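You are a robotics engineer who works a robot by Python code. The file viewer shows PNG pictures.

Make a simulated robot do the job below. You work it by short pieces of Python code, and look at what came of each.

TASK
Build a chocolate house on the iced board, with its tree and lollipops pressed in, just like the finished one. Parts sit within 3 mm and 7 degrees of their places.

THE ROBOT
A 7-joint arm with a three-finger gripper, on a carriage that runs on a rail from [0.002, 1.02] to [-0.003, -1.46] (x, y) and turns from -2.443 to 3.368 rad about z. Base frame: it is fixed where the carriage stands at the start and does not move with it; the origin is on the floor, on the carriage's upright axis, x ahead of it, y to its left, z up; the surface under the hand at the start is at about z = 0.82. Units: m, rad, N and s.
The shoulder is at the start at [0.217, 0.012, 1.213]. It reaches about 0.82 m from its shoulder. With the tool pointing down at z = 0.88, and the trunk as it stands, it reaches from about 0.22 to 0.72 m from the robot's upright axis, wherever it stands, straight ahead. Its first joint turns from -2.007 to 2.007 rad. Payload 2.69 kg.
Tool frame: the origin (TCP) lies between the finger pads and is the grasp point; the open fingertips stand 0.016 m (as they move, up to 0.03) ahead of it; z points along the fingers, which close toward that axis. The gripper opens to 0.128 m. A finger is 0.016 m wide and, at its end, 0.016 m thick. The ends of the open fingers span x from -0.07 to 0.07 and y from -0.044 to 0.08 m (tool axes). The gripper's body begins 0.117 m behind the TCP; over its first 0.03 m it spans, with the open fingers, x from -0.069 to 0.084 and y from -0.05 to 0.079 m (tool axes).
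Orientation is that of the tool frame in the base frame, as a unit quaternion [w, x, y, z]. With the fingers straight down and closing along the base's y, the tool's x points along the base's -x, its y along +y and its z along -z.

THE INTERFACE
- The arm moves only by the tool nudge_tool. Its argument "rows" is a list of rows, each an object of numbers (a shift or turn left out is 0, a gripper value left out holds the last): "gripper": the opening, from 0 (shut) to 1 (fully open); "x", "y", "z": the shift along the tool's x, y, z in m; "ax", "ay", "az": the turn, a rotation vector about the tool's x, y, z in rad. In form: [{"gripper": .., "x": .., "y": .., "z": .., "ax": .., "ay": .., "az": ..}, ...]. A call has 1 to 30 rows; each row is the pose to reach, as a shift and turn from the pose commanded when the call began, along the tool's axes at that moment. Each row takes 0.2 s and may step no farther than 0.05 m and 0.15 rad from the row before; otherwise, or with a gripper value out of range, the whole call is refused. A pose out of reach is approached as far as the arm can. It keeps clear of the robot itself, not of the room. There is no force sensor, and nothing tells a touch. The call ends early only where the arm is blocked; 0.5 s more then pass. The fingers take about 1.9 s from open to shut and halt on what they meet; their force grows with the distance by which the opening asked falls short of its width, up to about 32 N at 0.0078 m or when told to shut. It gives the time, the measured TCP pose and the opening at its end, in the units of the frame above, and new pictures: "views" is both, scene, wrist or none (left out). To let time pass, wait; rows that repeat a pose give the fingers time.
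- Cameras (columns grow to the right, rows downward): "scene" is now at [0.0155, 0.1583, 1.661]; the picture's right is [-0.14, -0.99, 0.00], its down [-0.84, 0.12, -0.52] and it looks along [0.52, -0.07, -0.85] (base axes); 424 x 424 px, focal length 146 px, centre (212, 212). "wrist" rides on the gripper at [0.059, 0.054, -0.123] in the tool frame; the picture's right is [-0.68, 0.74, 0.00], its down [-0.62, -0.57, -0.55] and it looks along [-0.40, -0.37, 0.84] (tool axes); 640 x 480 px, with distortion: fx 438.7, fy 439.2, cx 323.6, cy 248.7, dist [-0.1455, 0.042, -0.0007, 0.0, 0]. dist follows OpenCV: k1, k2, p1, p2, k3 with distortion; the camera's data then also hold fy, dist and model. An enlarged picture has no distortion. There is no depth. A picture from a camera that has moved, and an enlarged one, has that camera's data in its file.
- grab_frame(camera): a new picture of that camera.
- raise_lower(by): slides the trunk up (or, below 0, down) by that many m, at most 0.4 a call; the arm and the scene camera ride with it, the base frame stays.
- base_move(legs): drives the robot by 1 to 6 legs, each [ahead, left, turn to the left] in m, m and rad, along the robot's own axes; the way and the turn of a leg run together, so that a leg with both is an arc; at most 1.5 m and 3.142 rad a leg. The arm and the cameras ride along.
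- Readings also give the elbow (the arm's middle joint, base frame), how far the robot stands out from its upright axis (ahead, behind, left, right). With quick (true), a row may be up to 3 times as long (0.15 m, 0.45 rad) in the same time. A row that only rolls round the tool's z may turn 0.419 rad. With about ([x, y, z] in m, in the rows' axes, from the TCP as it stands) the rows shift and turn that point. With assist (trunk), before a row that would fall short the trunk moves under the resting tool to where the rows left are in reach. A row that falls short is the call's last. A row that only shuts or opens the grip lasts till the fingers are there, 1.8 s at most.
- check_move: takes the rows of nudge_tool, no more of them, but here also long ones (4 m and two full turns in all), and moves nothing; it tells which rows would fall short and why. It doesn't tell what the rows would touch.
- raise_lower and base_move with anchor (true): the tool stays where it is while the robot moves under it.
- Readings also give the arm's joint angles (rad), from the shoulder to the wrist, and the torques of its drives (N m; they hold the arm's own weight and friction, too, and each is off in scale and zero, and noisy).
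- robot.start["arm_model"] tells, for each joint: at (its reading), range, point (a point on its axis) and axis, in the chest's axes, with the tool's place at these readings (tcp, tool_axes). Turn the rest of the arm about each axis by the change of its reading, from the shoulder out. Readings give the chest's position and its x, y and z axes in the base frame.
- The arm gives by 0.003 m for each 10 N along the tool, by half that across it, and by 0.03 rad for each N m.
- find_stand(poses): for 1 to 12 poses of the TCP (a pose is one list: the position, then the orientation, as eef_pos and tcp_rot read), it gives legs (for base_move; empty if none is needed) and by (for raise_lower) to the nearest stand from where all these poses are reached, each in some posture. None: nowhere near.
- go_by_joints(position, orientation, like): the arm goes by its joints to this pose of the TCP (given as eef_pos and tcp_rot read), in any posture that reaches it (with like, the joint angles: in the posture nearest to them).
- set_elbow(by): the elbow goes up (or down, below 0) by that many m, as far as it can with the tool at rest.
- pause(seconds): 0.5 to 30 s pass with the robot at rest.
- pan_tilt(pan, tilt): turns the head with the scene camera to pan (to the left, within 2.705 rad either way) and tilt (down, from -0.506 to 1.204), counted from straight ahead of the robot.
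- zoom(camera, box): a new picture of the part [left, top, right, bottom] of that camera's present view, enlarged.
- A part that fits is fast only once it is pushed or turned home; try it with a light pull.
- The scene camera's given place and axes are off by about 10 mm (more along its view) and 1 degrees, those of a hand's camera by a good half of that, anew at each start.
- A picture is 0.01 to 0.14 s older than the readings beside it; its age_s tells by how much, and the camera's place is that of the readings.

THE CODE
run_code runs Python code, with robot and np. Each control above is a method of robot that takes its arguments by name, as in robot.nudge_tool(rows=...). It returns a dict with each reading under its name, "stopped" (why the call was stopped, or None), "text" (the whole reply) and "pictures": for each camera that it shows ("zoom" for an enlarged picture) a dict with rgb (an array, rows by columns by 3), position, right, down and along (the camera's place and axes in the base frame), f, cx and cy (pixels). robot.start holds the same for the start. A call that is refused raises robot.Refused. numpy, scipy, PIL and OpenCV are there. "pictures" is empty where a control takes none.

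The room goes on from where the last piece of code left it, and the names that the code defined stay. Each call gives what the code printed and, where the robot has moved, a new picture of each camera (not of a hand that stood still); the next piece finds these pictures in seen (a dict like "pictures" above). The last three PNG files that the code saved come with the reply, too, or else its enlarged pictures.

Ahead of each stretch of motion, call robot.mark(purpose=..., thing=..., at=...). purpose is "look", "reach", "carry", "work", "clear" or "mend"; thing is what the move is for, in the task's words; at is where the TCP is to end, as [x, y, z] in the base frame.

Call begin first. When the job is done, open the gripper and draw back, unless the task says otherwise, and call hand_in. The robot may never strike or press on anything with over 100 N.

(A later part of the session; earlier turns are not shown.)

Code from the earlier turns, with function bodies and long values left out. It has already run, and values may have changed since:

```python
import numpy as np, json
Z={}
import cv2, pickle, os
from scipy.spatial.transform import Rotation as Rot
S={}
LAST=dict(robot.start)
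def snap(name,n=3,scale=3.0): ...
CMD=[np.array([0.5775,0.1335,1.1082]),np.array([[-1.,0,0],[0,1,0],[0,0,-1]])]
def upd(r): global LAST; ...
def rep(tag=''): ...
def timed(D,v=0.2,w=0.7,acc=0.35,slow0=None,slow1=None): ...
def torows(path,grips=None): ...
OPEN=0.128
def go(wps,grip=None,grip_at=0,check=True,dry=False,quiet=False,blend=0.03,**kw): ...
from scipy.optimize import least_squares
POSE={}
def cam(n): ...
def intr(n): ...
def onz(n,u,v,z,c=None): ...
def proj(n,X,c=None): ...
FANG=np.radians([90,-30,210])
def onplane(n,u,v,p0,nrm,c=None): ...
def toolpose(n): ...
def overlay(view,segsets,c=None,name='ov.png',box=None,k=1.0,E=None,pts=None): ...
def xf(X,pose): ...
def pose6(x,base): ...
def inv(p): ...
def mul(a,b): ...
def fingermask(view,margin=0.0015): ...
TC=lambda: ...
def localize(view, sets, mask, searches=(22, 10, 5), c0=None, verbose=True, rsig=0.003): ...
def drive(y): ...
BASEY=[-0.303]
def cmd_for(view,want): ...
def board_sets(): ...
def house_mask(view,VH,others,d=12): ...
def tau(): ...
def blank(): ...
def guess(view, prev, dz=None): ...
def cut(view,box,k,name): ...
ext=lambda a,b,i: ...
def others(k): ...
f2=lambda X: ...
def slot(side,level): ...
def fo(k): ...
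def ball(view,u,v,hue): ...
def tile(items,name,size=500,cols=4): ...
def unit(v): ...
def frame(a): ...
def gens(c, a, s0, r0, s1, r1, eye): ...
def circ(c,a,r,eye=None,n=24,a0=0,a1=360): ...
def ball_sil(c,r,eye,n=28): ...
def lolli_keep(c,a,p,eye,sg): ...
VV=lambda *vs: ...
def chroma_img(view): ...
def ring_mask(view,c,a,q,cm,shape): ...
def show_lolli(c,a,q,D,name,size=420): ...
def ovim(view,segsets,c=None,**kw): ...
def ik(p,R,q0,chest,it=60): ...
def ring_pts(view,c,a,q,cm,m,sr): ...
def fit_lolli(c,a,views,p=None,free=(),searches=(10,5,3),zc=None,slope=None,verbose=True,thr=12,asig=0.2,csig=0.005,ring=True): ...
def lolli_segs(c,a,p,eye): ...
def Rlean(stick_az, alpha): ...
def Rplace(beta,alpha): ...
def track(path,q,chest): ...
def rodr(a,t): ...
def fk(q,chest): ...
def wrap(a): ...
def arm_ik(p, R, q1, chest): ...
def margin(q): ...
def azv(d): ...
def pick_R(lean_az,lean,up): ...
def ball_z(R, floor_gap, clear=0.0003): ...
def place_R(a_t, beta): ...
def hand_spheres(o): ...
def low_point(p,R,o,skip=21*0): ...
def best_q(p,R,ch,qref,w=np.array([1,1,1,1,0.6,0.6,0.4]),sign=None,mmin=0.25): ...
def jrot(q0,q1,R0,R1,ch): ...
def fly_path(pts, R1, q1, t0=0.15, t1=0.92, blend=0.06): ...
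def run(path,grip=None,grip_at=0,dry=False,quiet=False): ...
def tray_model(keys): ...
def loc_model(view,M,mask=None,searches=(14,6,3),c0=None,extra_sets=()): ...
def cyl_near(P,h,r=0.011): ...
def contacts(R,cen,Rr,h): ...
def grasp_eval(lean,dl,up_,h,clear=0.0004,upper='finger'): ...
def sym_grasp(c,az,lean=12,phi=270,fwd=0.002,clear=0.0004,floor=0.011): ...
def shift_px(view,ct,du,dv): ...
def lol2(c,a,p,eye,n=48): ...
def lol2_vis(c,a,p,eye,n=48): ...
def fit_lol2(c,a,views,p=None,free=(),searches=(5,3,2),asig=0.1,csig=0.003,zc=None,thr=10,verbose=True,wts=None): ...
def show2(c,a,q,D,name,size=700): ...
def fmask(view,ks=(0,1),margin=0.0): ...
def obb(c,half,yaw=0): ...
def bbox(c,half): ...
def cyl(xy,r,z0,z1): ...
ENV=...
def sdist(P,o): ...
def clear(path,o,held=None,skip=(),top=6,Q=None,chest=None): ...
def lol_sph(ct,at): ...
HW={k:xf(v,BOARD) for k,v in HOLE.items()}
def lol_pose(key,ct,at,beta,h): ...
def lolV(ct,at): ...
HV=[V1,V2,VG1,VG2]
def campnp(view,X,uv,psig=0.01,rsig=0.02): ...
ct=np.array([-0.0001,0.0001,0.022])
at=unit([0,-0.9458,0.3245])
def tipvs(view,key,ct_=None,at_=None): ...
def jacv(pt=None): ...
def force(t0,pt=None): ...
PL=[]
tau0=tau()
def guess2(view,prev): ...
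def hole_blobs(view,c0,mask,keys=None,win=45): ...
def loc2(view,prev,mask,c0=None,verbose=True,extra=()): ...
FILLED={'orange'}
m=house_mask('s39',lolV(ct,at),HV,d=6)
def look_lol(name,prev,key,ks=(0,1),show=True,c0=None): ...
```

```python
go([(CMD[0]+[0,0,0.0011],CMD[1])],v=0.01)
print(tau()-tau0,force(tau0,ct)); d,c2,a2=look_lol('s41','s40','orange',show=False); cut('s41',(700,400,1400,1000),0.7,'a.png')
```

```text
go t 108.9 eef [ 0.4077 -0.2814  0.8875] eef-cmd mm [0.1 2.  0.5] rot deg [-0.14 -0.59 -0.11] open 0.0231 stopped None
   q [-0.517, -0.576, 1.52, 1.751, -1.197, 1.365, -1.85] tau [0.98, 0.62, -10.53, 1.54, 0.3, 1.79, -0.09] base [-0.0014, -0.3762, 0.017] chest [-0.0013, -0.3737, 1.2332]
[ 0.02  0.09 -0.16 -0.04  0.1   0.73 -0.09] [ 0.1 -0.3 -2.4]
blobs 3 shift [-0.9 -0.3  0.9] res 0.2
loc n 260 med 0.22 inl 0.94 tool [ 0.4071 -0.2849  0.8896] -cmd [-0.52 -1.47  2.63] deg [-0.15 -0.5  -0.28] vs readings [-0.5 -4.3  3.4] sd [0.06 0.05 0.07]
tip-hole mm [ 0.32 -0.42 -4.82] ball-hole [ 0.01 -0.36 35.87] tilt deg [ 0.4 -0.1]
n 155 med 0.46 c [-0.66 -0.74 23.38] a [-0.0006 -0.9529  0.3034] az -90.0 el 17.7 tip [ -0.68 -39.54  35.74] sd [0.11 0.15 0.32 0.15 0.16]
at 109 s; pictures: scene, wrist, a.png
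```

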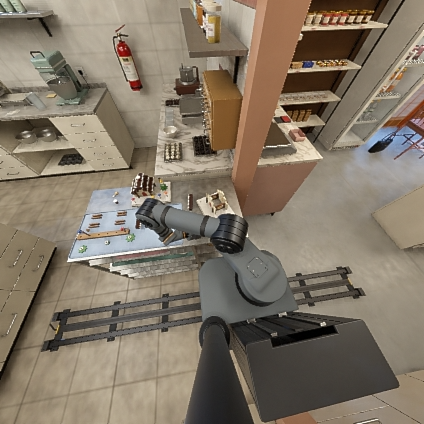

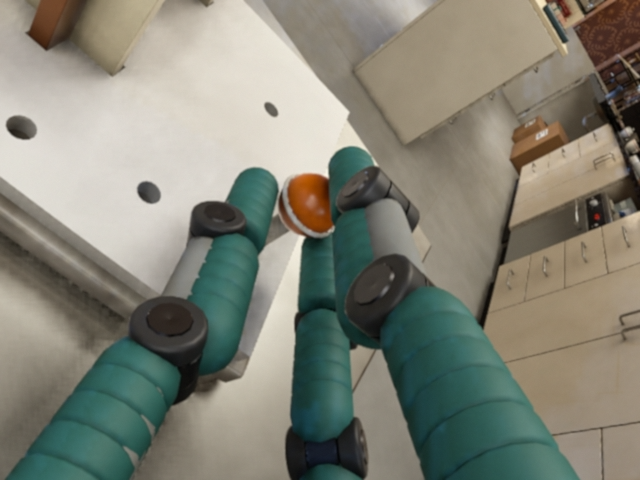

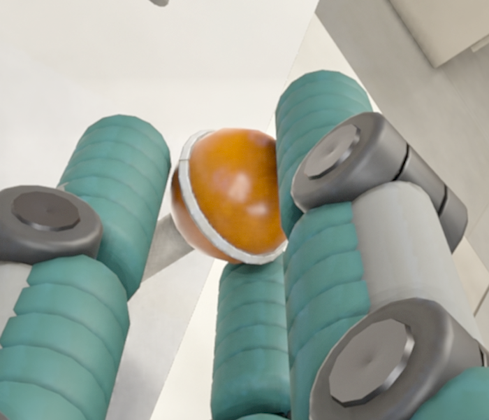

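```python
robot.mark(purpose='work',thing='orange lollipop',at=[round(float(CMD[0][0]),4),round(float(CMD[0][1]),4),0.8837])
print(CMD[0]); xy=CMD[0][:2].copy()
go([(CMD[0]+[0,0,0.008],CMD[1])],v=0.025)
tau0=tau()
go([(np.r_[xy,0.8782],CMD[1])],v=0.012)
print(tau()-tau0,force(tau0,ct)); d,c2,a2=look_lol('s42','s41','orange',show=False); cut('s42',(700,400,1400,1000),0.7,'a.png')
```

```text
[ 0.4076 -0.2834  0.887 ]
go t 109.7 eef [ 0.4069 -0.2806  0.8951] eef-cmd mm [-0.7  2.8  0.1] rot deg [-0.3  -0.62 -0.11] open 0.0231 stopped None
   q [-0.513, -0.579, 1.492, 1.778, -1.196, 1.365, -1.85] tau [0.17, 0.44, -10.77, 1.11, 0.13, 1.67, -0.08] base [-0.0014, -0.3762, 0.017] chest [-0.0013, -0.3737, 1.2332]
go t 111.5 eef [ 0.4053 -0.2802  0.8847] eef-cmd mm [-2.3  3.2  6.5] rot deg [-1.11 -1.32 -0.14] open 0.0229 stopped None
   q [-0.525, -0.567, 1.546, 1.719, -1.204, 1.389, -1.857] tau [0.91, 1.57, -7.15, -0.94, 1.35, -2.42, -0.1] base [-0.0014, -0.3762, 0.017] chest [-0.002, -0.3735, 1.2335]
[ 0.74  1.13  3.62 -2.05  1.22 -4.09 -0.02] [ 5.2  3.7 19.7]
blobs 3 shift [ 0.9  0.3 -0.7] res 0.4
loc n 256 med 0.14 inl 0.93 tool [ 0.4069 -0.284   0.8872] -cmd [-0.71 -0.58  8.99] deg [-0.9  -1.06 -0.19] vs readings [ 0.5 -4.   2.7] sd [0.06 0.05 0.06]
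tip-hole mm [ 0.61 -0.13 -6.92] ball-hole [-0.09  0.46 33.77] tilt deg [ 1.  -0.8]
n 150 med 0.35 c [-0.66 -0.73 23.46] a [-0.0013 -0.9576  0.2882] az -90.1 el 16.8 tip [ -0.71 -39.73  35.19] sd [0.11 0.15 0.33 0.14 0.16]
at 112 s; pictures: scene, wrist, a.png
```

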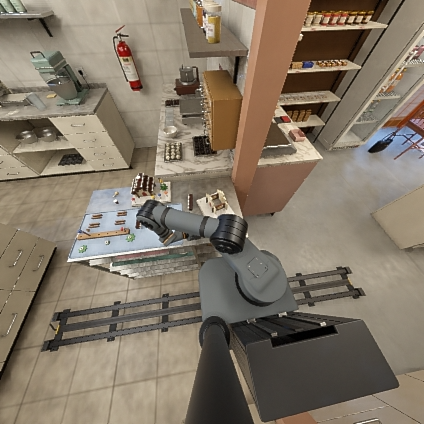

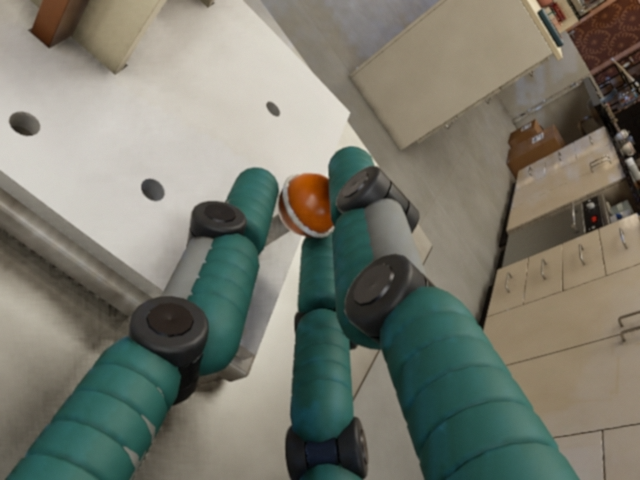

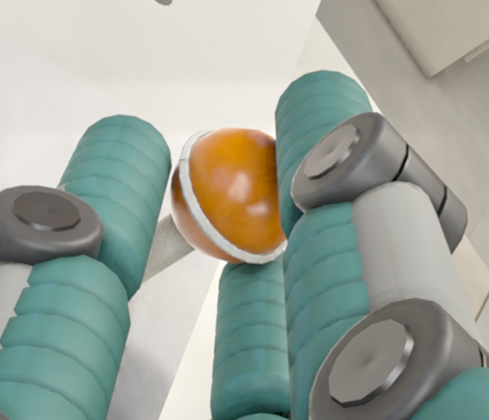

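```python
go([(np.r_[xy,0.8859],CMD[1])],v=0.01)
print(tau()-tau0,force(tau0,ct)); d,c2,a2=look_lol('s43','s42','orange',show=False); cut('s43',(700,400,1400,1000),0.7,'a.png')
t=toolpose('s43'); print(np.degrees((t[1]@a2)[:2]))
```

```text
go t 112.5 eef [ 0.4055 -0.2804  0.8851] eef-cmd mm [-2.1  3.  -0.8] rot deg [-0.23 -0.6  -0.12] open 0.0231 stopped None
   q [-0.52, -0.572, 1.527, 1.744, -1.199, 1.367, -1.848] tau [1.42, 0.18, -11.03, 2.21, 0.26, 2.3, -0.06] base [-0.0014, -0.3762, 0.017] chest [-0.0017, -0.3738, 1.2327]
[ 1.25 -0.26 -0.26  1.1   0.13  0.63  0.02] [-0.2  0.7 -3. ]
blobs 3 shift [ 0.1 -0.1  0. ] res 0.3
loc n 252 med 0.14 inl 0.93 tool [ 0.4071 -0.2842  0.8875] -cmd [-0.54 -0.81  1.65] deg [-0.22 -0.57 -0.21] vs readings [ 0.5 -4.1  2.2] sd [0.06 0.05 0.06]
tip-hole mm [ 0.37  0.2  -6.86] ball-hole [ 0.02  0.31 33.84] tilt deg [ 0.5 -0.1]
n 153 med 0.47 c [-0.63 -0.81 23.41] a [ 0.0009 -0.9547  0.2977] az -89.9 el 17.3 tip [ -0.59 -39.69  35.53] sd [0.11 0.14 0.31 0.14 0.16] 
[0.0599 1.4053]
at 113 s; pictures: scene, wrist, a.png
```

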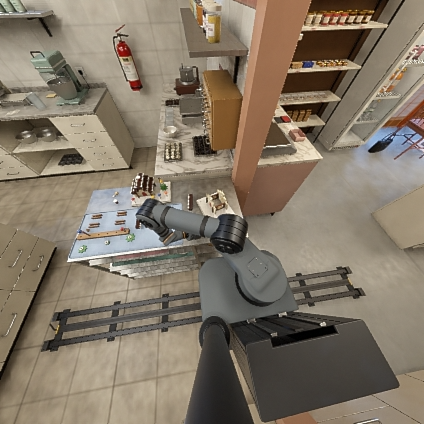

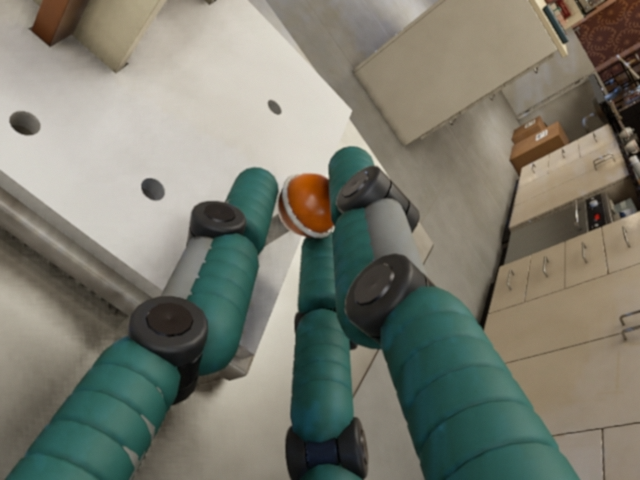

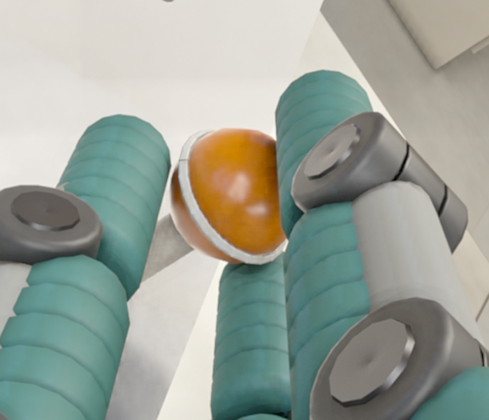

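```python
back=CMD[0]-CMD[1][:,2]*0.05
robot.mark(purpose='clear',thing='orange lollipop',at=[round(float(x),4) for x in back])
CMDp=np.r_[xy,0.8844]
r=robot.nudge_tool(rows=torows([(CMDp,CMD[1])]*4,[None,0.038/OPEN,None,None])); CMD[0]=CMDp; upd(r); rep('open')
d,c2,a2=look_lol('s44','s43','orange',show=True)
t=toolpose('s44'); print((xf(c2,t)-HW['orange'])*1e3,np.degrees((t[1]@a2)[:2]))
```

```text
open t 113.8 eef [ 0.4066 -0.2812  0.8841] eef-cmd mm [-1.   2.2 -0.3] rot deg [-0.29 -0.68 -0.2 ] open 0.0379 stopped None
   q [-0.518, -0.571, 1.534, 1.735, -1.201, 1.37, -1.852] tau [0.25, 0.2, -10.9, 1.37, 0.17, 1.55, -0.04] base [-0.0014, -0.3762, 0.017] chest [-0.0018, -0.374, 1.233]
blobs 3 shift [-1.2  0.2  1.6] res 0.6
loc n 186 med 0.2 inl 0.92 tool [ 0.4079 -0.2851  0.8867] -cmd [ 0.26 -1.71  2.31] deg [-0.24 -0.52 -0.3 ] vs readings [-0.2 -4.1  3. ] sd [0.07 0.07 0.06]
tip-hole mm [ 1.1  -0.74 -7.69] ball-hole [ 0.78 -0.61 33.01] tilt deg [ 0.5 -0.2]
n 198 med 0.45 c [-1.12 -0.43 22.28] a [-0.0008 -0.9541  0.2996] az -90.0 el 17.4 tip [ -1.15 -39.28  34.49] sd [0.08 0.09 0.23 0.12 0.13] 
[-0.158  -1.0179 32.411 ] [-0.0444  1.2451]
at 114 s; pictures: scene, wrist, b.png, a.png
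```

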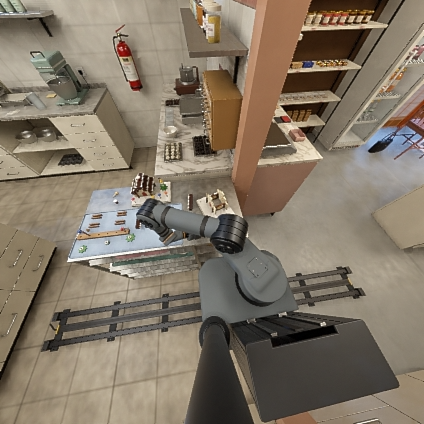

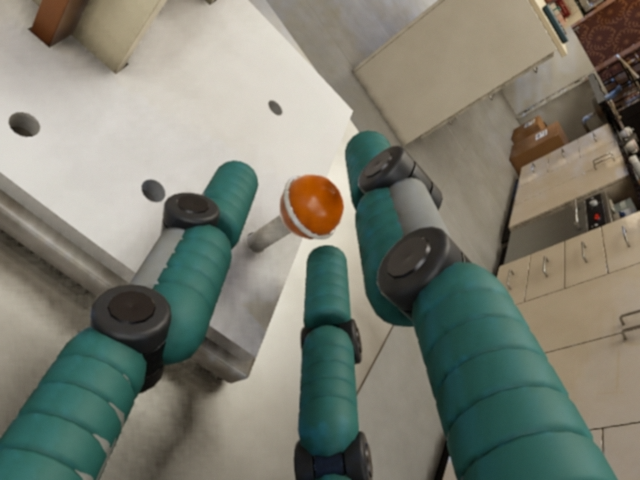

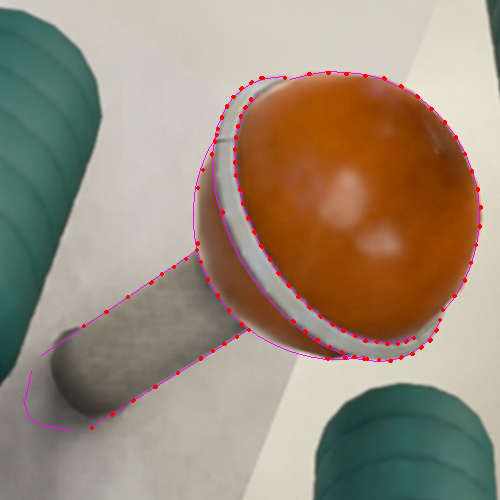

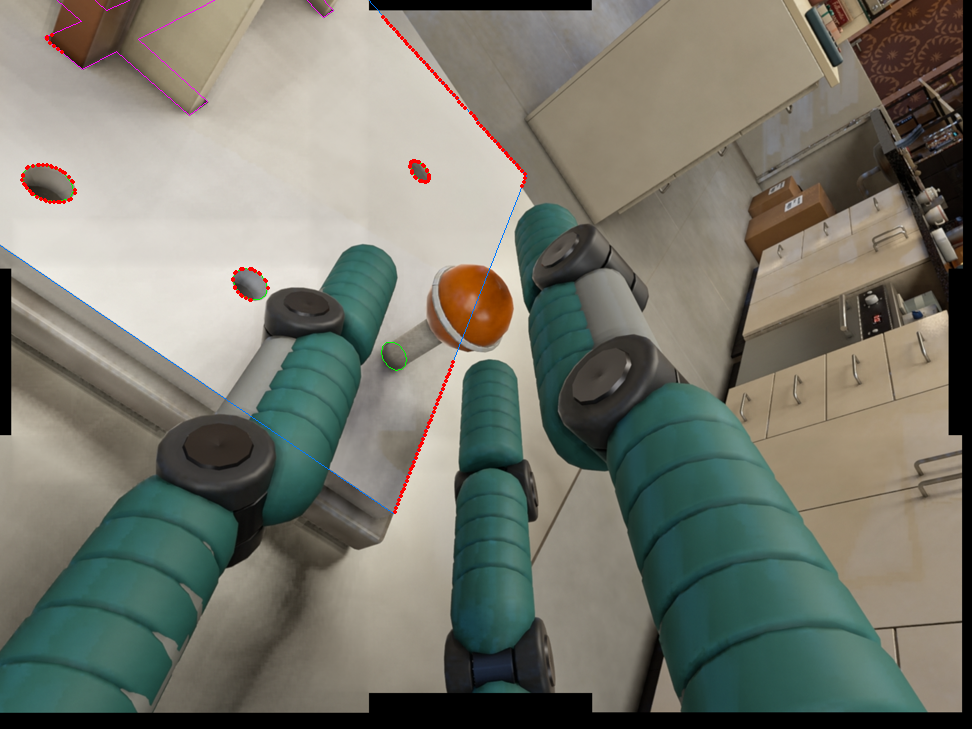

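```python
print(BASEY)
ENV['orange']=cyl(HW['orange'][:2],0.0125,0.869,0.892); ENV['orange_s']=cyl(HW['orange'][:2],0.004,0.846,0.87)
PL.append(lolV(HW['orange']+[0,0,0.033],np.array([0,0,-1.])))
print(list(S.keys())); print([k for k in Z.keys() if not k.endswith('_c')])
cb=np.array([0.5013,0.555,0.8386])
vs=[]
for v in S:
    try:
        cm=cam(v); u=proj(v,cb); 
        if (cb-cm[0])@cm[1][:,2]>0 and 0<u[0]<2160 and 0<u[1]<1620: vs.append((v,int(u[0]),int(u[1]),int(intr(v)[0]*0.08/np.linalg.norm(cb-cm[0])))); print(v,u,np.linalg.norm(cb-cm[0]))
    except Exception as e: print(v,e)
vs.sort(key=lambda t:-t[3]); tile(vs[:4],'a.png',size=480,cols=4)
```

```text
[np.float64(-0.3611)]
['s0', 's1', 's2', 's3', 's4', 's5', 's6', 's7', 's8', 's9', 's10', 's11', 's12', 's13', 's14', 's15', 's16', 's17', 's18', 's19', 's20', 's21', 's22', 's23', 's24', 's25', 's26', 's27', 's28', 's29', 's30', 's31', 's32', 's33', 's34', 's35', 's36', 's37', 's38', 's39', 's40', 's41', 's42', 's43', 's44']
['house', 'board', 'left', 'whouse', 'wtree', 'wboard', 'a', 'b', 'c', 's1hand', 's1board', 's1left', 't', 'sc33']
s10 [1410.8105  128.351 ] 0.2703863965329843
s11 [1609.3445  217.7225] 0.17764390423248258
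at 114 s; pictures: a.png
```

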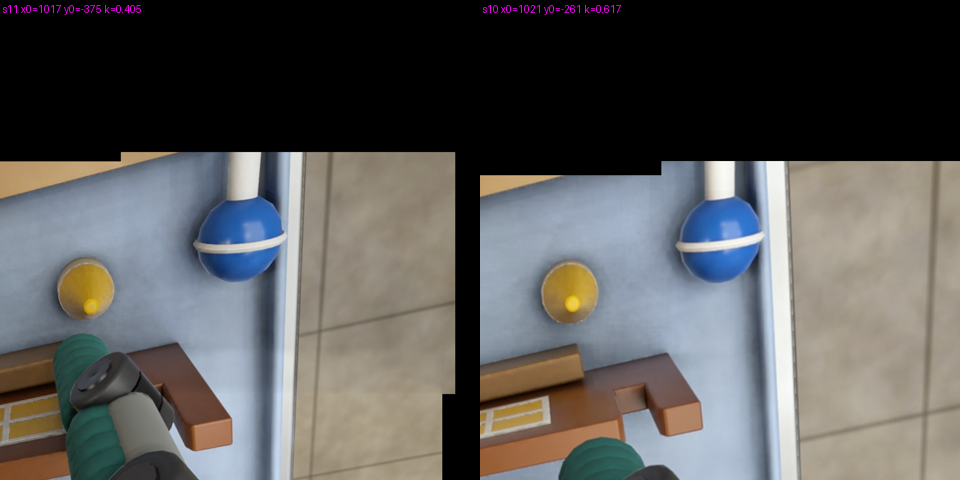

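```python
def roll_grasp(c,az,lean,roll,**kw):
    p,R=sym_grasp(c,az,lean,270,**kw); Rr=Rot.from_rotvec(azv(az)*np.radians(roll)).as_matrix(); return np.array(c)+Rr@(p-c),Rr@R
def tips(p,R,o): 
    dz=np.interp(o,[0,0.0153,0.04,0.07,0.128],[-0.0035,-0.0019,0,0,-0.0144])
    return np.array([p+R@np.array([(o/2+0.008)*np.cos(f),(o/2+0.008)*np.sin(f),0.0226+dz]) for f in FANG])
for lean,roll in((12,0),(14,-8),(14,-10),(15,-12)):
    p,R=roll_grasp(cb,175,lean,roll); print(lean,roll,'open',np.round(tips(p,R,0.034)-[0,0,0.008],4).tolist(),'shut',np.round(tips(p,R,0.024)[:,2]-0.008,4)); clear([(p,R)],0.034,skip=('blue',))
pg,Rg=roll_grasp(cb,175,14,-10)
YB=0.33; dy=YB-LAST['robot x, y, heading'][1]
CH=np.array(LAST['chest position']); q0=np.array(LAST['joint angles'])
ph=pg-Rg[:,2]*0.085; print(ph); ph_=ph-[0,dy,0]
for sgn in(1,-1):
    b=best_q(ph_,Rg,CH,q0,sign=sgn); print(sgn,None if b is None else (b[0],np.round(b[1],2)))
```

```text
12 0 open [[0.5235, 0.5531, 0.8261], [0.4889, 0.5778, 0.8339], [0.4851, 0.5347, 0.8339]] shut [0.8279 0.8342 0.8342]
  clear: hand-tray -2 (row 0, z22), hand-rimy -1 (row 0, z22), hand-table 3 (row 0, z22), hand-rack 4 (row 0, z22), hand-tip 13 (row 0, z12), hand-trunk 37 (row 0, z-13)
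14 -8 open [[0.5234, 0.5537, 0.826], [0.4889, 0.577, 0.838], [0.4851, 0.5343, 0.8319]] shut [0.8279 0.8375 0.8327]
  clear: hand-tray -2 (row 0, z22), hand-rimy 3 (row 0, z22), hand-table 3 (row 0, z22), hand-rack 4 (row 0, z22), hand-tip 10 (row 0, z7), hand-trunk 33 (row 0, z-27)
14 -10 open [[0.5234, 0.5539, 0.826], [0.4889, 0.5767, 0.8387], [0.4851, 0.5342, 0.8312]] shut [0.8279 0.8381 0.8321]
  clear: hand-tray -2 (row 0, z22), hand-table 3 (row 0, z22), hand-rimy 4 (row 0, z22), hand-rack 4 (row 0, z22), hand-tip 9 (row 0, z7), hand-trunk 31 (row 0, z-34)
15 -12 open [[0.5233, 0.5541, 0.8259], [0.4889, 0.5763, 0.8399], [0.4852, 0.5341, 0.8309]] shut [0.8279 0.8391 0.8319]
  clear: hand-tray -2 (row 0, z22), hand-table 3 (row 0, z22), hand-rimy 4 (row 0, z22), hand-rack 4 (row 0, z22), hand-tip 9 (row 0, z7), hand-trunk 31 (row 0, z-34)
[0.5234 0.5347 0.9423]
1 (np.float64(1.8429426483479012), array([-0.2 , -0.11,  0.87,  1.73,  0.15,  0.87,  1.41]))
-1 (np.float64(1.8562309089104), array([-0.2 , -0.11,  0.87,  1.73, -2.54, -0.87, -1.27]))
at 114 s; pictures: none, as the robot has not moved
```

```python
pg,Rg=roll_grasp(cb,175,14,-9); ph=pg-Rg[:,2]*0.08; ph_=ph-[0,dy,0]
b=best_q(ph_,Rg,CH,q0,sign=1); q1=b[1]
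p0=CMD[0].copy(); pb=p0-CMD[1][:,2]*0.05
D=fly_path([(*pb,0.02),(*((pb+ph_)/2+[0,0.01,0.025]),0.05),ph_],Rg,q1,t0=0.16,t1=0.99)
path=timed(D,v=0.2,w=0.7,slow0=(0.02,0.06))
run(path,dry=True); qe,e,Q=track(path,q0,CH); clear(path,0.036,Q=Q,chest=CH,top=8); clear(path[4:],0.036,top=4)
clear([(ph_+[0,y,0],Rg) for y in np.linspace(0,dy,40)],0.036)
```

```text
40 rows; would fall short: row 14, 15, 16, 17, 18, 19, 20 (row 14: joint 6 at its end (1 is at the shoulder); short by 0.008 m and 5.149 rad; another posture of the arm reaches the last pose; with assist the robot looks for a place from which the rows are in reach) | my ik err 0.0 end q [-0.15 -0.19  0.89  1.71  0.14  0.86  1.46] min|q6| 0.86 margin 0.83 max step [0.03 0.02 0.02 0.03 0.06 0.06 0.12]
  clear: hand-orange 4 (row 0, z22), hand-board 12 (row 0, z22), hand-orange_s 12 (row 0, z22), hand-table 36 (row 0, z22), hand-B4 59 (row 39, z22), hand-tray 68 (row 1, z-160), hand-gab2 68 (row 32, z-27), hand-gab1 72 (row 30, z-13)
  clear: hand-board 23 (row 0, z22), hand-orange 25 (row 0, z22), hand-orange_s 42 (row 0, z22), hand-table 45 (row 0, z22)
  clear: hand-trunk 34 (row 37, z22), hand-red 39 (row 26, z22), hand-B1 51 (row 20, z22), hand-B2 51 (row 17, z22), hand-B3 51 (row 10, z22), hand-R 51 (row 13, z22)
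at 114 s; pictures: scene, wrist
```

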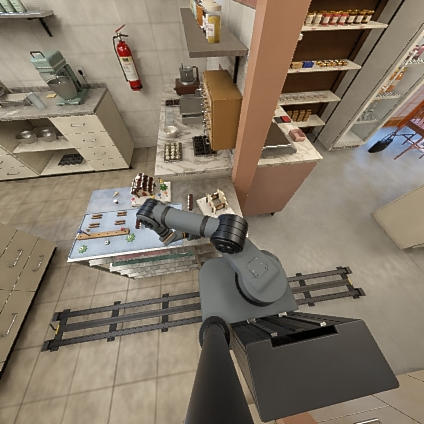

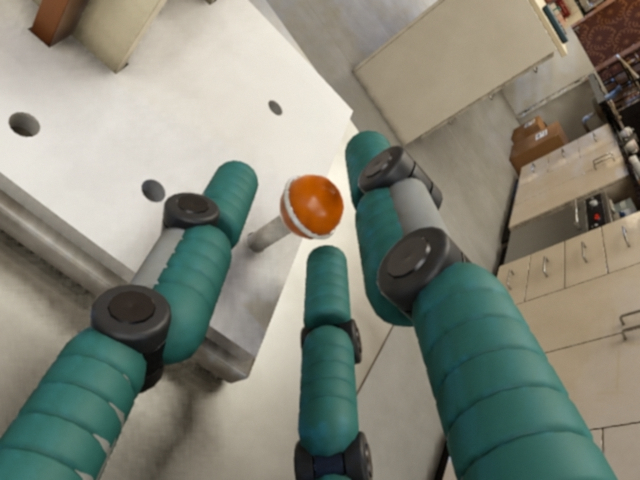

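```python
qm=q0+(q1-q0)*0.58; f=jrot(q0,q1,CMD[1],Rg,CH); Rm=f(0.58)
pm=np.array([0.47,-0.19,0.955])
bm=ik(pm,Rm,qm,CH,it=60); print(bm, Rm[:,2])
D=fly_path([(*pb,0.025),pm],Rm,qm,t0=0.25,t1=1.0)
path=timed(D,v=0.2,w=0.72,slow0=(0.02,0.06))
run(path,dry=True); qe,e,Q=track(path,q0,CH); clear(path,0.036,Q=Q,chest=CH,top=8); clear(path[5:],0.036,top=4)
clear([(pm+[0,y,0],Rm) for y in np.linspace(0,dy,40)],0.036)
```

```text
(array([-0.381 , -0.202 ,  1.1312,  1.2667, -0.6562,  1.67  , -0.2708]), np.float64(2.7026000055663246e-06)) [-0.4169 -0.4527 -0.7882]
24 rows; every row is in reach | my ik err 0.0 end q [-0.31 -0.29  1.14  1.24 -0.65  1.69 -0.27] min|q6| 1.37 margin 0.83 max step [0.03 0.02 0.03 0.04 0.03 0.04 0.11]
  clear: hand-orange 4 (row 0, z22), hand-board 12 (row 0, z22), hand-orange_s 12 (row 0, z22), hand-table 36 (row 0, z22), hand-tray 68 (row 1, z-160), hand-walls 72 (row 0, z22), hand-st3 78 (row 2, z-190), hand-gab1 78 (row 12, z22)
  clear: hand-board 31 (row 0, z22), hand-orange 34 (row 0, z22), hand-orange_s 50 (row 0, z22), hand-table 50 (row 0, z22)
  clear: hand-trunk 28 (row 36, z22), hand-red 50 (row 26, z22), hand-B1 69 (row 22, z22), hand-B2 69 (row 19, z22), hand-B3 69 (row 13, z22), hand-R 69 (row 15, z22)
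at 114 s; pictures: scene, wrist
```

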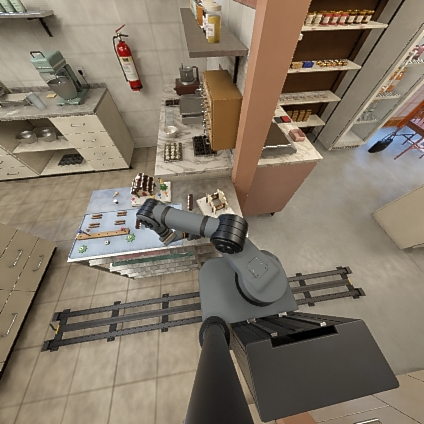

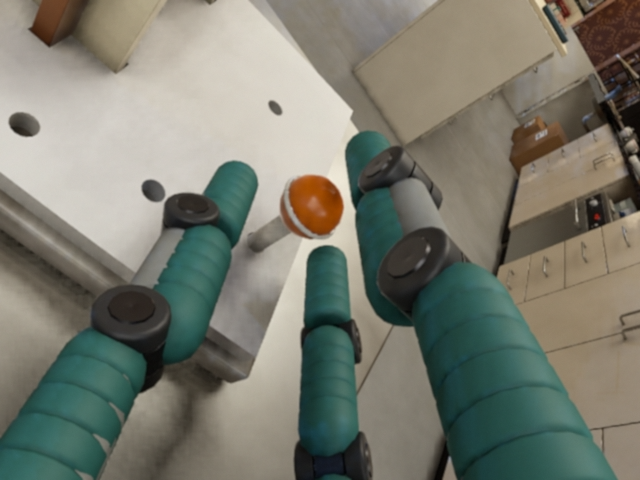

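```python
robot.mark(purpose='clear',thing='orange lollipop',at=[round(float(x),4) for x in pm])
run(path,grip=0.035,grip_at=8); snap('s45')
robot.mark(purpose='reach',thing='blue lollipop',at=[round(float(x),4) for x in pg])
drive(BASEY[0]+dy); snap('s46')
cut('s45',(0,0,2160,1620),0.5,'a.png'); cut('s46',(0,0,2160,1620),0.7,'b.png')
```

```text
run t 119.1 eef [ 0.4692 -0.1876  0.9558] eef-cmd mm [-0.8  2.4  0.8] rot deg [-0.32 -0.45  0.06] open 0.0351 stopped None
   q [-0.26, -0.344, 1.141, 1.244, -0.646, 1.688, -0.248] tau [1.21, 0.17, -14.88, -3.08, -0.06, 0.75, 0.02] base [-0.0014, -0.3762, 0.017] chest [-0.0007, -0.3727, 1.2338]
drive t 123.1 eef [0.4707 0.5134 0.956 ] eef-cmd mm [-0.8  2.4  1. ] rot deg [-0.2  -0.34 -0.23] open 0.0351 stopped None
   q [-0.26, -0.344, 1.141, 1.248, -0.644, 1.686, -0.246] tau [0.16, 0.02, -14.52, -3.26, -0.06, 0.76, -0.12] base [0.0014, 0.327, 0.015] chest [0.0003, 0.3294, 1.2341]
at 123 s; pictures: scene, wrist, a.png, b.png
```

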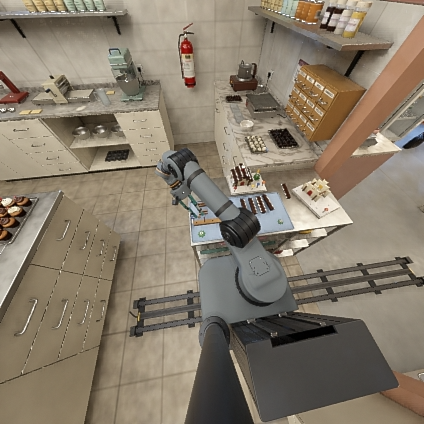

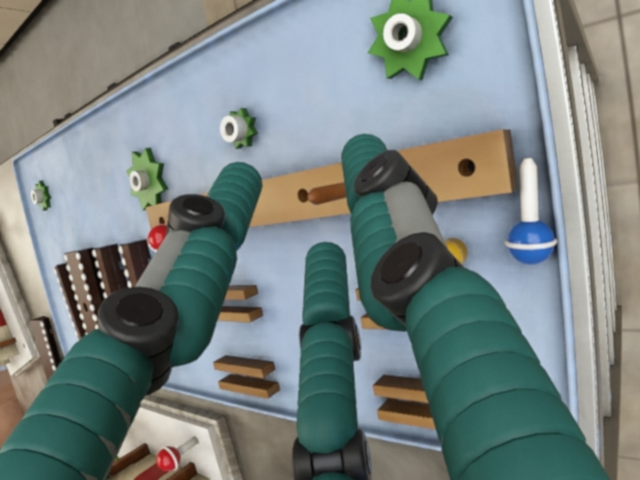

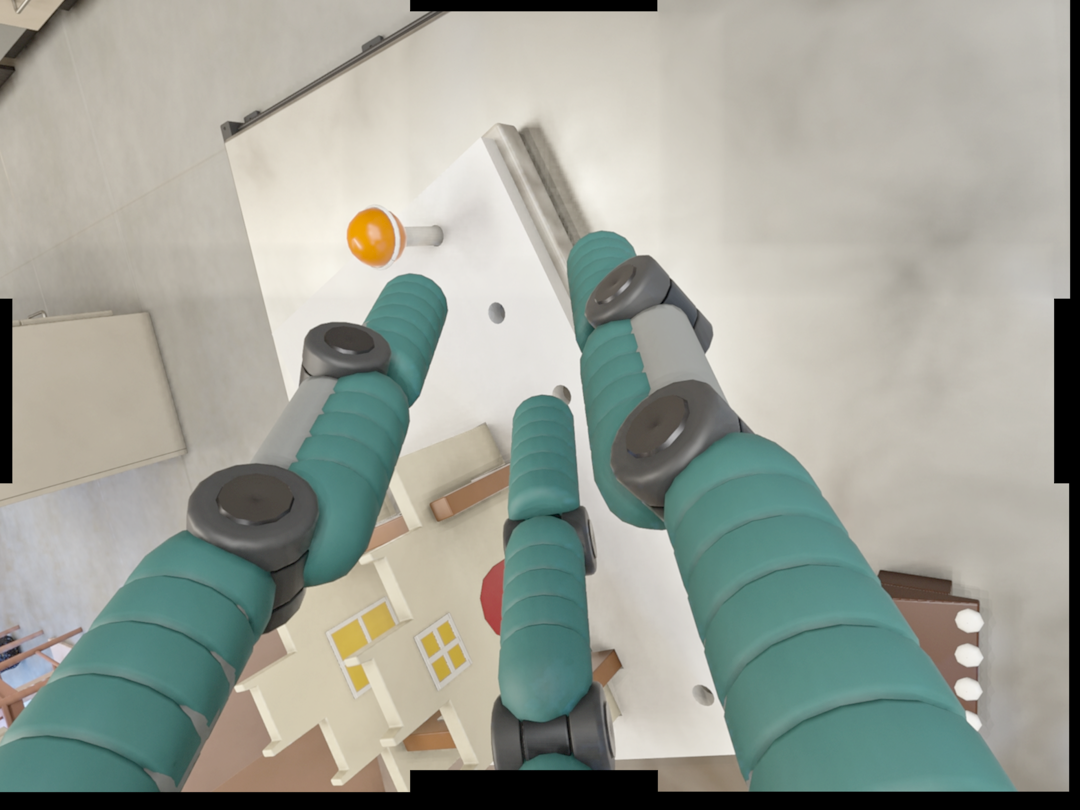

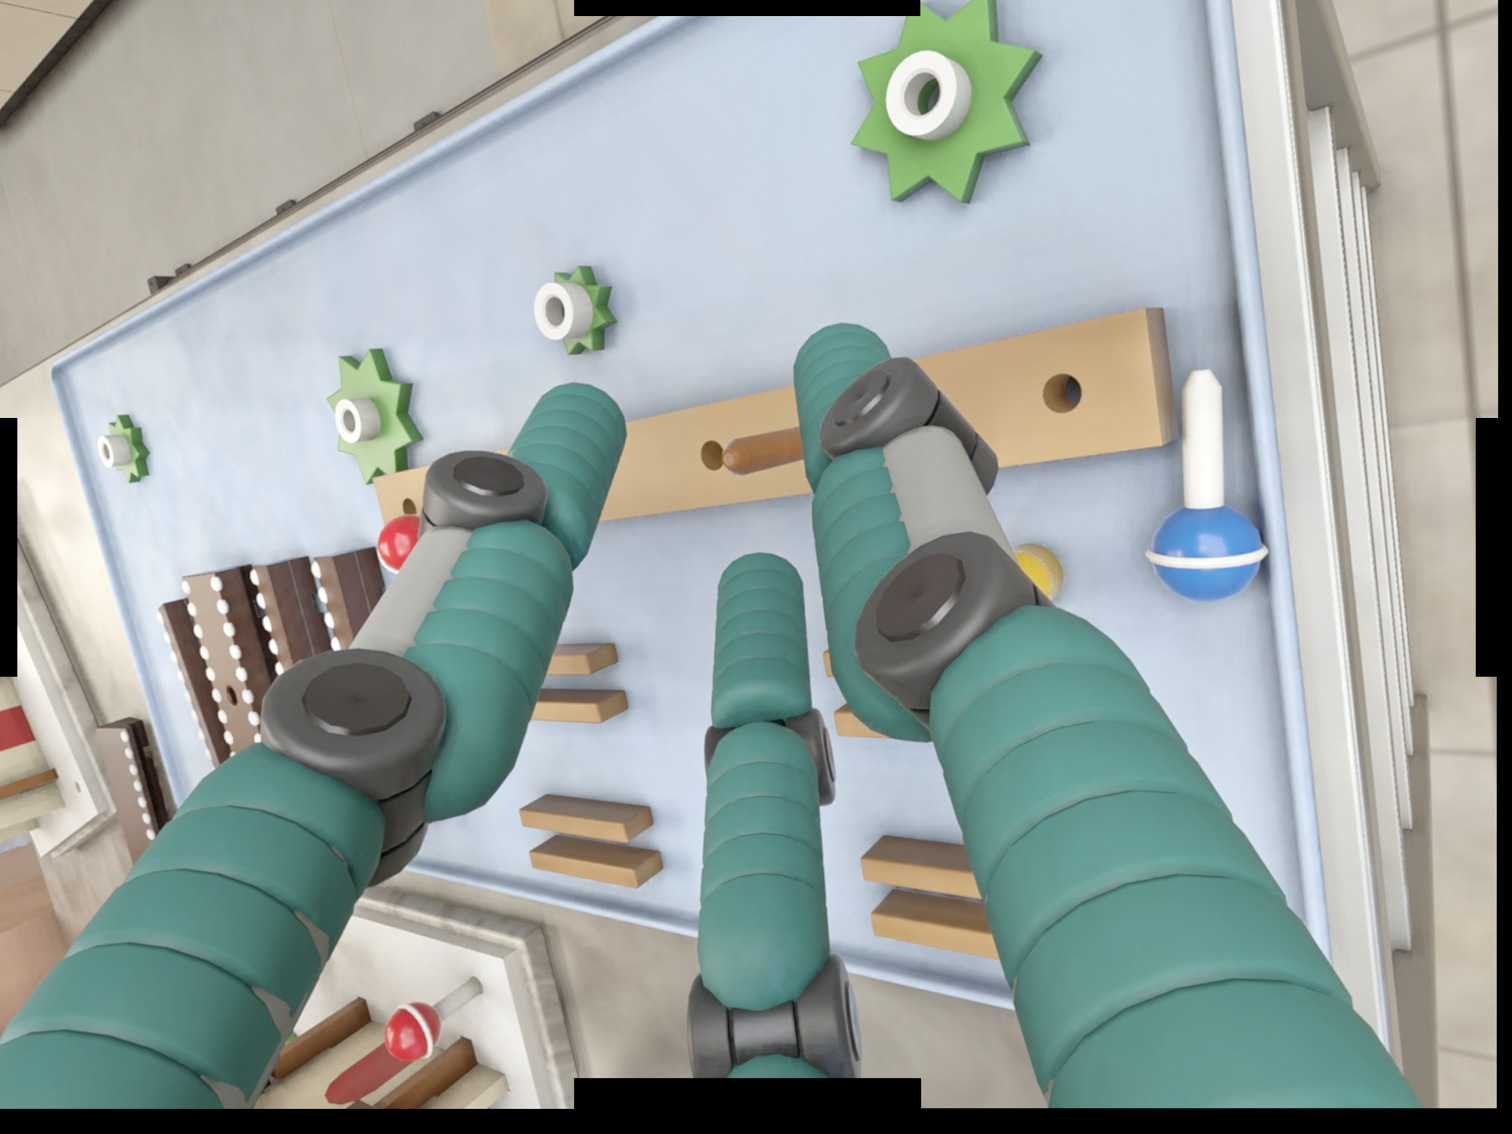

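```python
v='s46'; k=1/0.7
c0=onz(v,1207*k,553*k,0.8386); t0=onz(v,1202*k,372*k,0.8386); print(c0,t0,np.linalg.norm(c0-t0))
cB,aB,q,D=fit_lol2(c0,t0-c0,{v:(cam(v),fingermask(v))},searches=(8,5,3,2)); show2(cB,aB,q,D,'a.png',500)
for nm,(u,w),z in [('rack c1',(1146,309),0.8456),('rack c2',(1161,445),0.8456),('rack c3',(374,479),0.8456),('hole end',(1062,393),0.8456),('hole mid',(712,455),0.8456),('star A hub',(924,95),0.842),('star small',(556,311),0.842),('star B',(351,421),0.842),('star C',(108,452),0.842),
  ('cleat',(520,815),0.834),('cleat',(652,806),0.834),('cleat',(530,858),0.834),('cleat',(662,853),0.834),('cleat',(616,643),0.834),('cleat',(626,690),0.834),('cleat',(825,653),0.834),('cleat',(835,712),0.834),('cleat',(862,858),0.834),('cleat',(872,912),0.834),('rim',(1255,400),0.834),('rim',(1290,700),0.834),('tip',(1035,572),0.83)]:
    print(nm,np.round(onz(v,u*k,w*k,z),4))
print(onplane(v,730*k,458*k,[0.4576,0,0],[1,0,0]))
```

```text
[0.5024 0.5561 0.8386] [0.4623 0.5597 0.8386] 0.04034432981339966
n 232 med 0.57 c [503.61 554.43 831.07] a [-0.9951  0.0931  0.0322] az 174.7 el 1.8 tip [463.08 558.23 832.38] sd [0.11 0.09 0.47 0.09 0.18] 
rack c1 [0.4467 0.5516 0.8456]
rack c2 [0.4761 0.551  0.8456]
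rack c3 [0.4442 0.2526 0.8456]
hole end [0.461  0.5314 0.8456]
hole mid [0.4601 0.4273 0.8456]
star A hub [0.3863 0.5085 0.842 ]
star small [0.4047 0.3724 0.842 ]
star B [0.4187 0.2409 0.842 ]
star C [ 0.3948 -0.006   0.842 ]
cleat [0.5938 0.2783 0.834 ]
cleat [0.5828 0.3578 0.834 ]
cleat [0.6134 0.278  0.834 ]
cleat [0.6016 0.3576 0.834 ]
cleat [0.52   0.3578 0.834 ]
cleat [0.5378 0.3576 0.834 ]
cleat [0.5254 0.446  0.834 ]
cleat [0.5443 0.4456 0.834 ]
cleat [0.5928 0.4454 0.834 ]
cleat [0.6113 0.4453 0.834 ]
rim [0.4704 0.5685 0.834 ]
rim [0.5388 0.5685 0.834 ]
tip [0.5058 0.513  0.83  ]
[0.4576 0.5916 1.0531]
at 123 s; pictures: a.png
```

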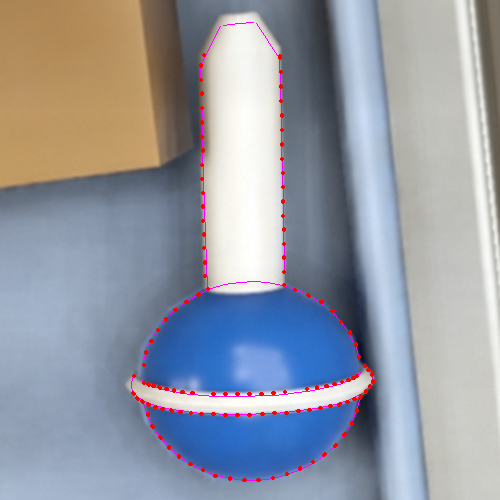

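```python
for i,(x,y) in enumerate([(0.532,0.318),(0.599,0.318),(0.538,0.485),(0.605,0.485)]): ENV['cleat%d'%i]=obb((x,y,0.832),(0.02,0.042,0.005))
ENV['tip']=cyl((0.501,0.511),0.011,0.8275,0.85); ENV['st2']=cyl((0.385,0.507),0.03,0.8275,0.843); ENV['rack']=obb((0.459,0.401,0.8366),(0.016,0.15,0.009)); ENV['trunk']=cyl((0.459,0.479),0.006,0.84,0.905)
cB=np.array([0.5022,0.5558,0.8386])
pg,Rg=roll_grasp(cB,174.9,14,-9); ph=pg-Rg[:,2]*0.028
CH=np.array(LAST['chest position']); q0=np.array(LAST['joint angles']); q1=best_q(ph,Rg,CH,q0,sign=1)[1]
D=fly_path([(*(pg-Rg[:,2]*0.075),0.04),ph],Rg,q1,t0=0.0,t1=0.8)
path=timed(D,v=0.15,w=0.72,slow1=(0.015,0.05))
run(path,dry=True); qe,e,Q=track(path,q0,CH); clear(path,0.035,Q=Q,chest=CH,top=8)
```

```text
18 rows; every row is in reach | my ik err 0.0 end q [-0.15 -0.24  1.02  1.71  0.26  0.71  1.45] min|q6| 0.71 margin 0.85 max step [0.02 0.01 0.02 0.06 0.07 0.1  0.13]
  clear: hand-tip 11 (row 17, z22), hand-blue 12 (row 17, z22), hand-rack 19 (row 17, z22), hand-rimy 22 (row 17, z22), hand-cleat2 25 (row 17, z22), hand-tray 25 (row 17, z22), hand-trunk 27 (row 0, z22), hand-table 30 (row 17, z22)
at 123 s; pictures: scene, wrist
```

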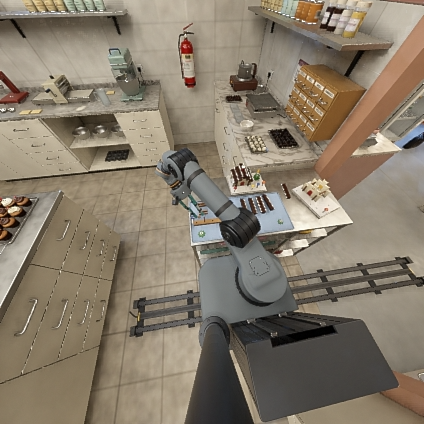

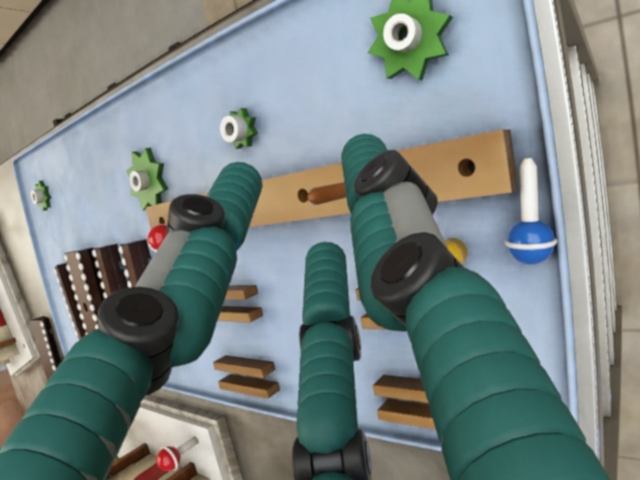

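```python
run(path); snap('s47'); cut('s47',(0,0,2160,1620),0.7,'b.png')
t=toolpose('s47'); cB1,aB1,q,D=fit_lol2(cB,azv(174.9),{'s47':(cam('s47'),fingermask('s47',0.0005))},searches=(22,12,6,3,2),zc=0.8383); show2(cB1,aB1,q,D,'a.png',600)
```

```text
run t 126.9 eef [0.5118 0.5497 0.888 ] eef-cmd mm [ 0.4  2.6 -0. ] rot deg [-0.33 -0.2  -0.16] open 0.0351 stopped None
   q [-0.171, -0.19, 1.009, 1.724, 0.253, 0.7, 1.457] tau [0.3, 0.14, -13.58, -2.42, 0.27, 0.29, -0.1] base [0.0014, 0.3274, 0.015] chest [0.0007, 0.3304, 1.2351]
n 225 med 0.42 c [501.2  554.34 837.84] a [-0.9957  0.092  -0.0052] az 174.7 el -0.3 tip [460.65 558.09 837.63] sd [0.16 0.03 0.24 0.06 0.09]
at 127 s; pictures: scene, wrist, b.png, a.png
```

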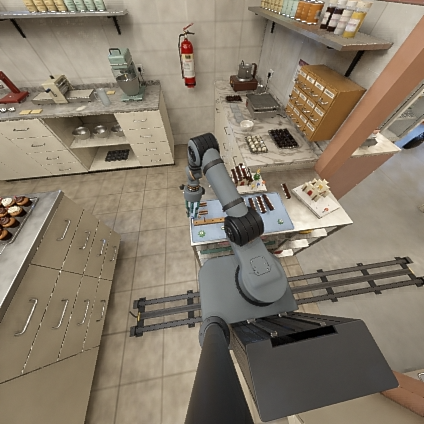

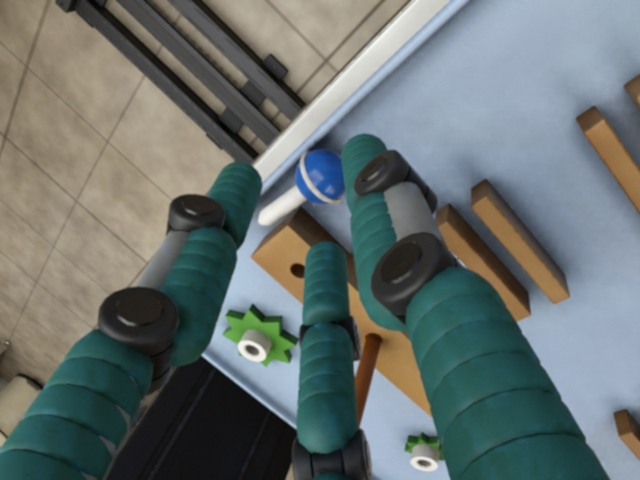

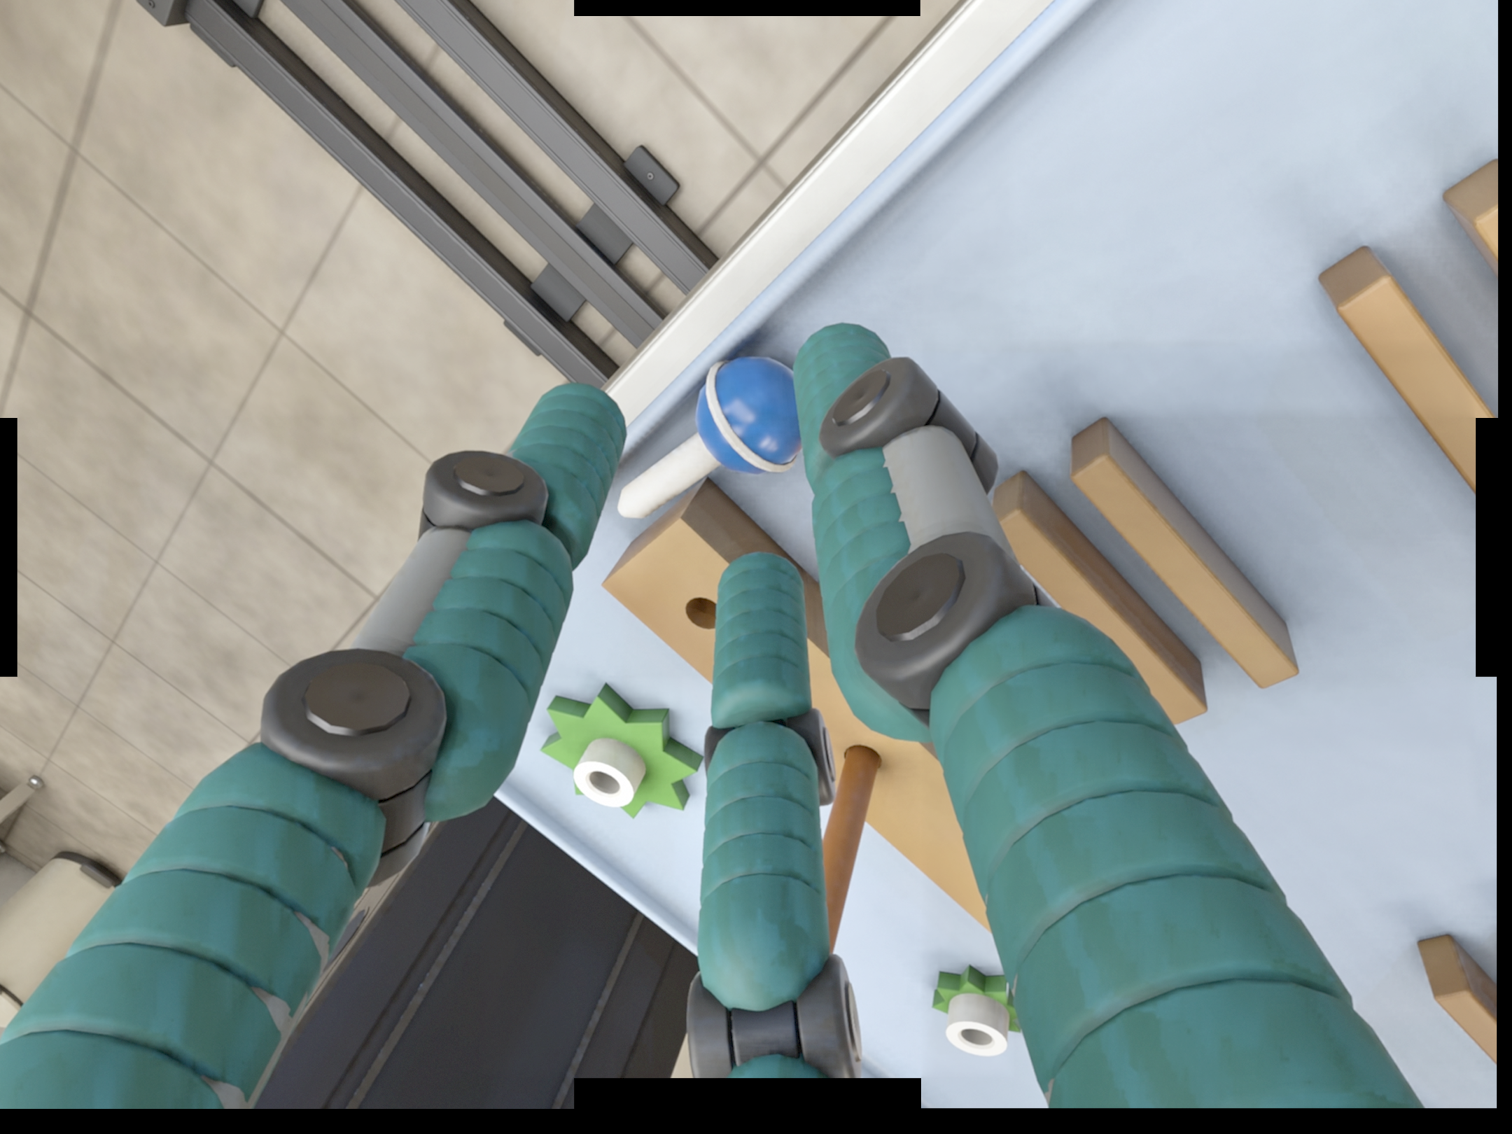

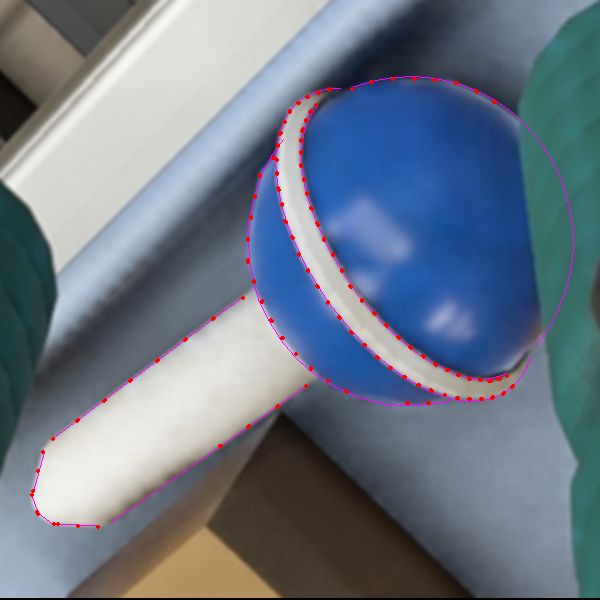

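```python
v='s47'; k=1/0.7
print('rack top',onz(v,683*k,517*k,0.8452),'bottom',onz(v,707*k,480*k,0.827),onz(v,603*k,585*k,0.8452)); print('rim',onz(v,900*k,150*k,0.8335),onz(v,650*k,410*k,0.8335),onz(v,900*k,172*k,0.8335))
print('cleats',onz(v,1072*k,440*k,0.838),onz(v,1107*k,418*k,0.827),onz(v,1110*k,452*k,0.838),onz(v,1023*k,471*k,0.827))
pg,Rg=roll_grasp(cB1+[0,0,0.0],174.7,14,-9); print(np.round(tips(pg,Rg,0.0351),4))
cg=cmd_for(v,(pg+[0,0,0.0027],Rg)); cm_=cmd_for(v,(pg-Rg[:,2]*0.02,Rg)); print(cg[0],CMD[0])
clear([(pg+[0,0,0.0027]-Rg[:,2]*s,Rg) for s in np.linspace(0,0.025,10)],0.0351)
```

```text
rack top [0.4764 0.5495 0.8452] bottom [0.4745 0.5492 0.827 ] [0.4464 0.5497 0.8452]
rim [0.5534 0.57   0.8335] [0.482  0.5692 0.8335] [0.5511 0.5675 0.8335]
cleats [0.5441 0.5128 0.838 ] [0.5482 0.5081 0.827 ] [0.5477 0.5068 0.838 ] [0.5294 0.5087 0.827 ]
[[0.5238 0.553  0.833 ]
 [0.4886 0.5768 0.8456]
 [0.4846 0.5332 0.8387]]
[0.5038 0.5472 0.8626] [0.5114 0.5471 0.888 ]
  clear: hand-tray -0 (row 0, z22), hand-blue 0 (row 1, z22), hand-rack 2 (row 0, z22), hand-table 5 (row 0, z22), hand-rimy 5 (row 0, z22), hand-tip 6 (row 1, z12)
at 127 s; pictures: none, as the robot has not moved
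```

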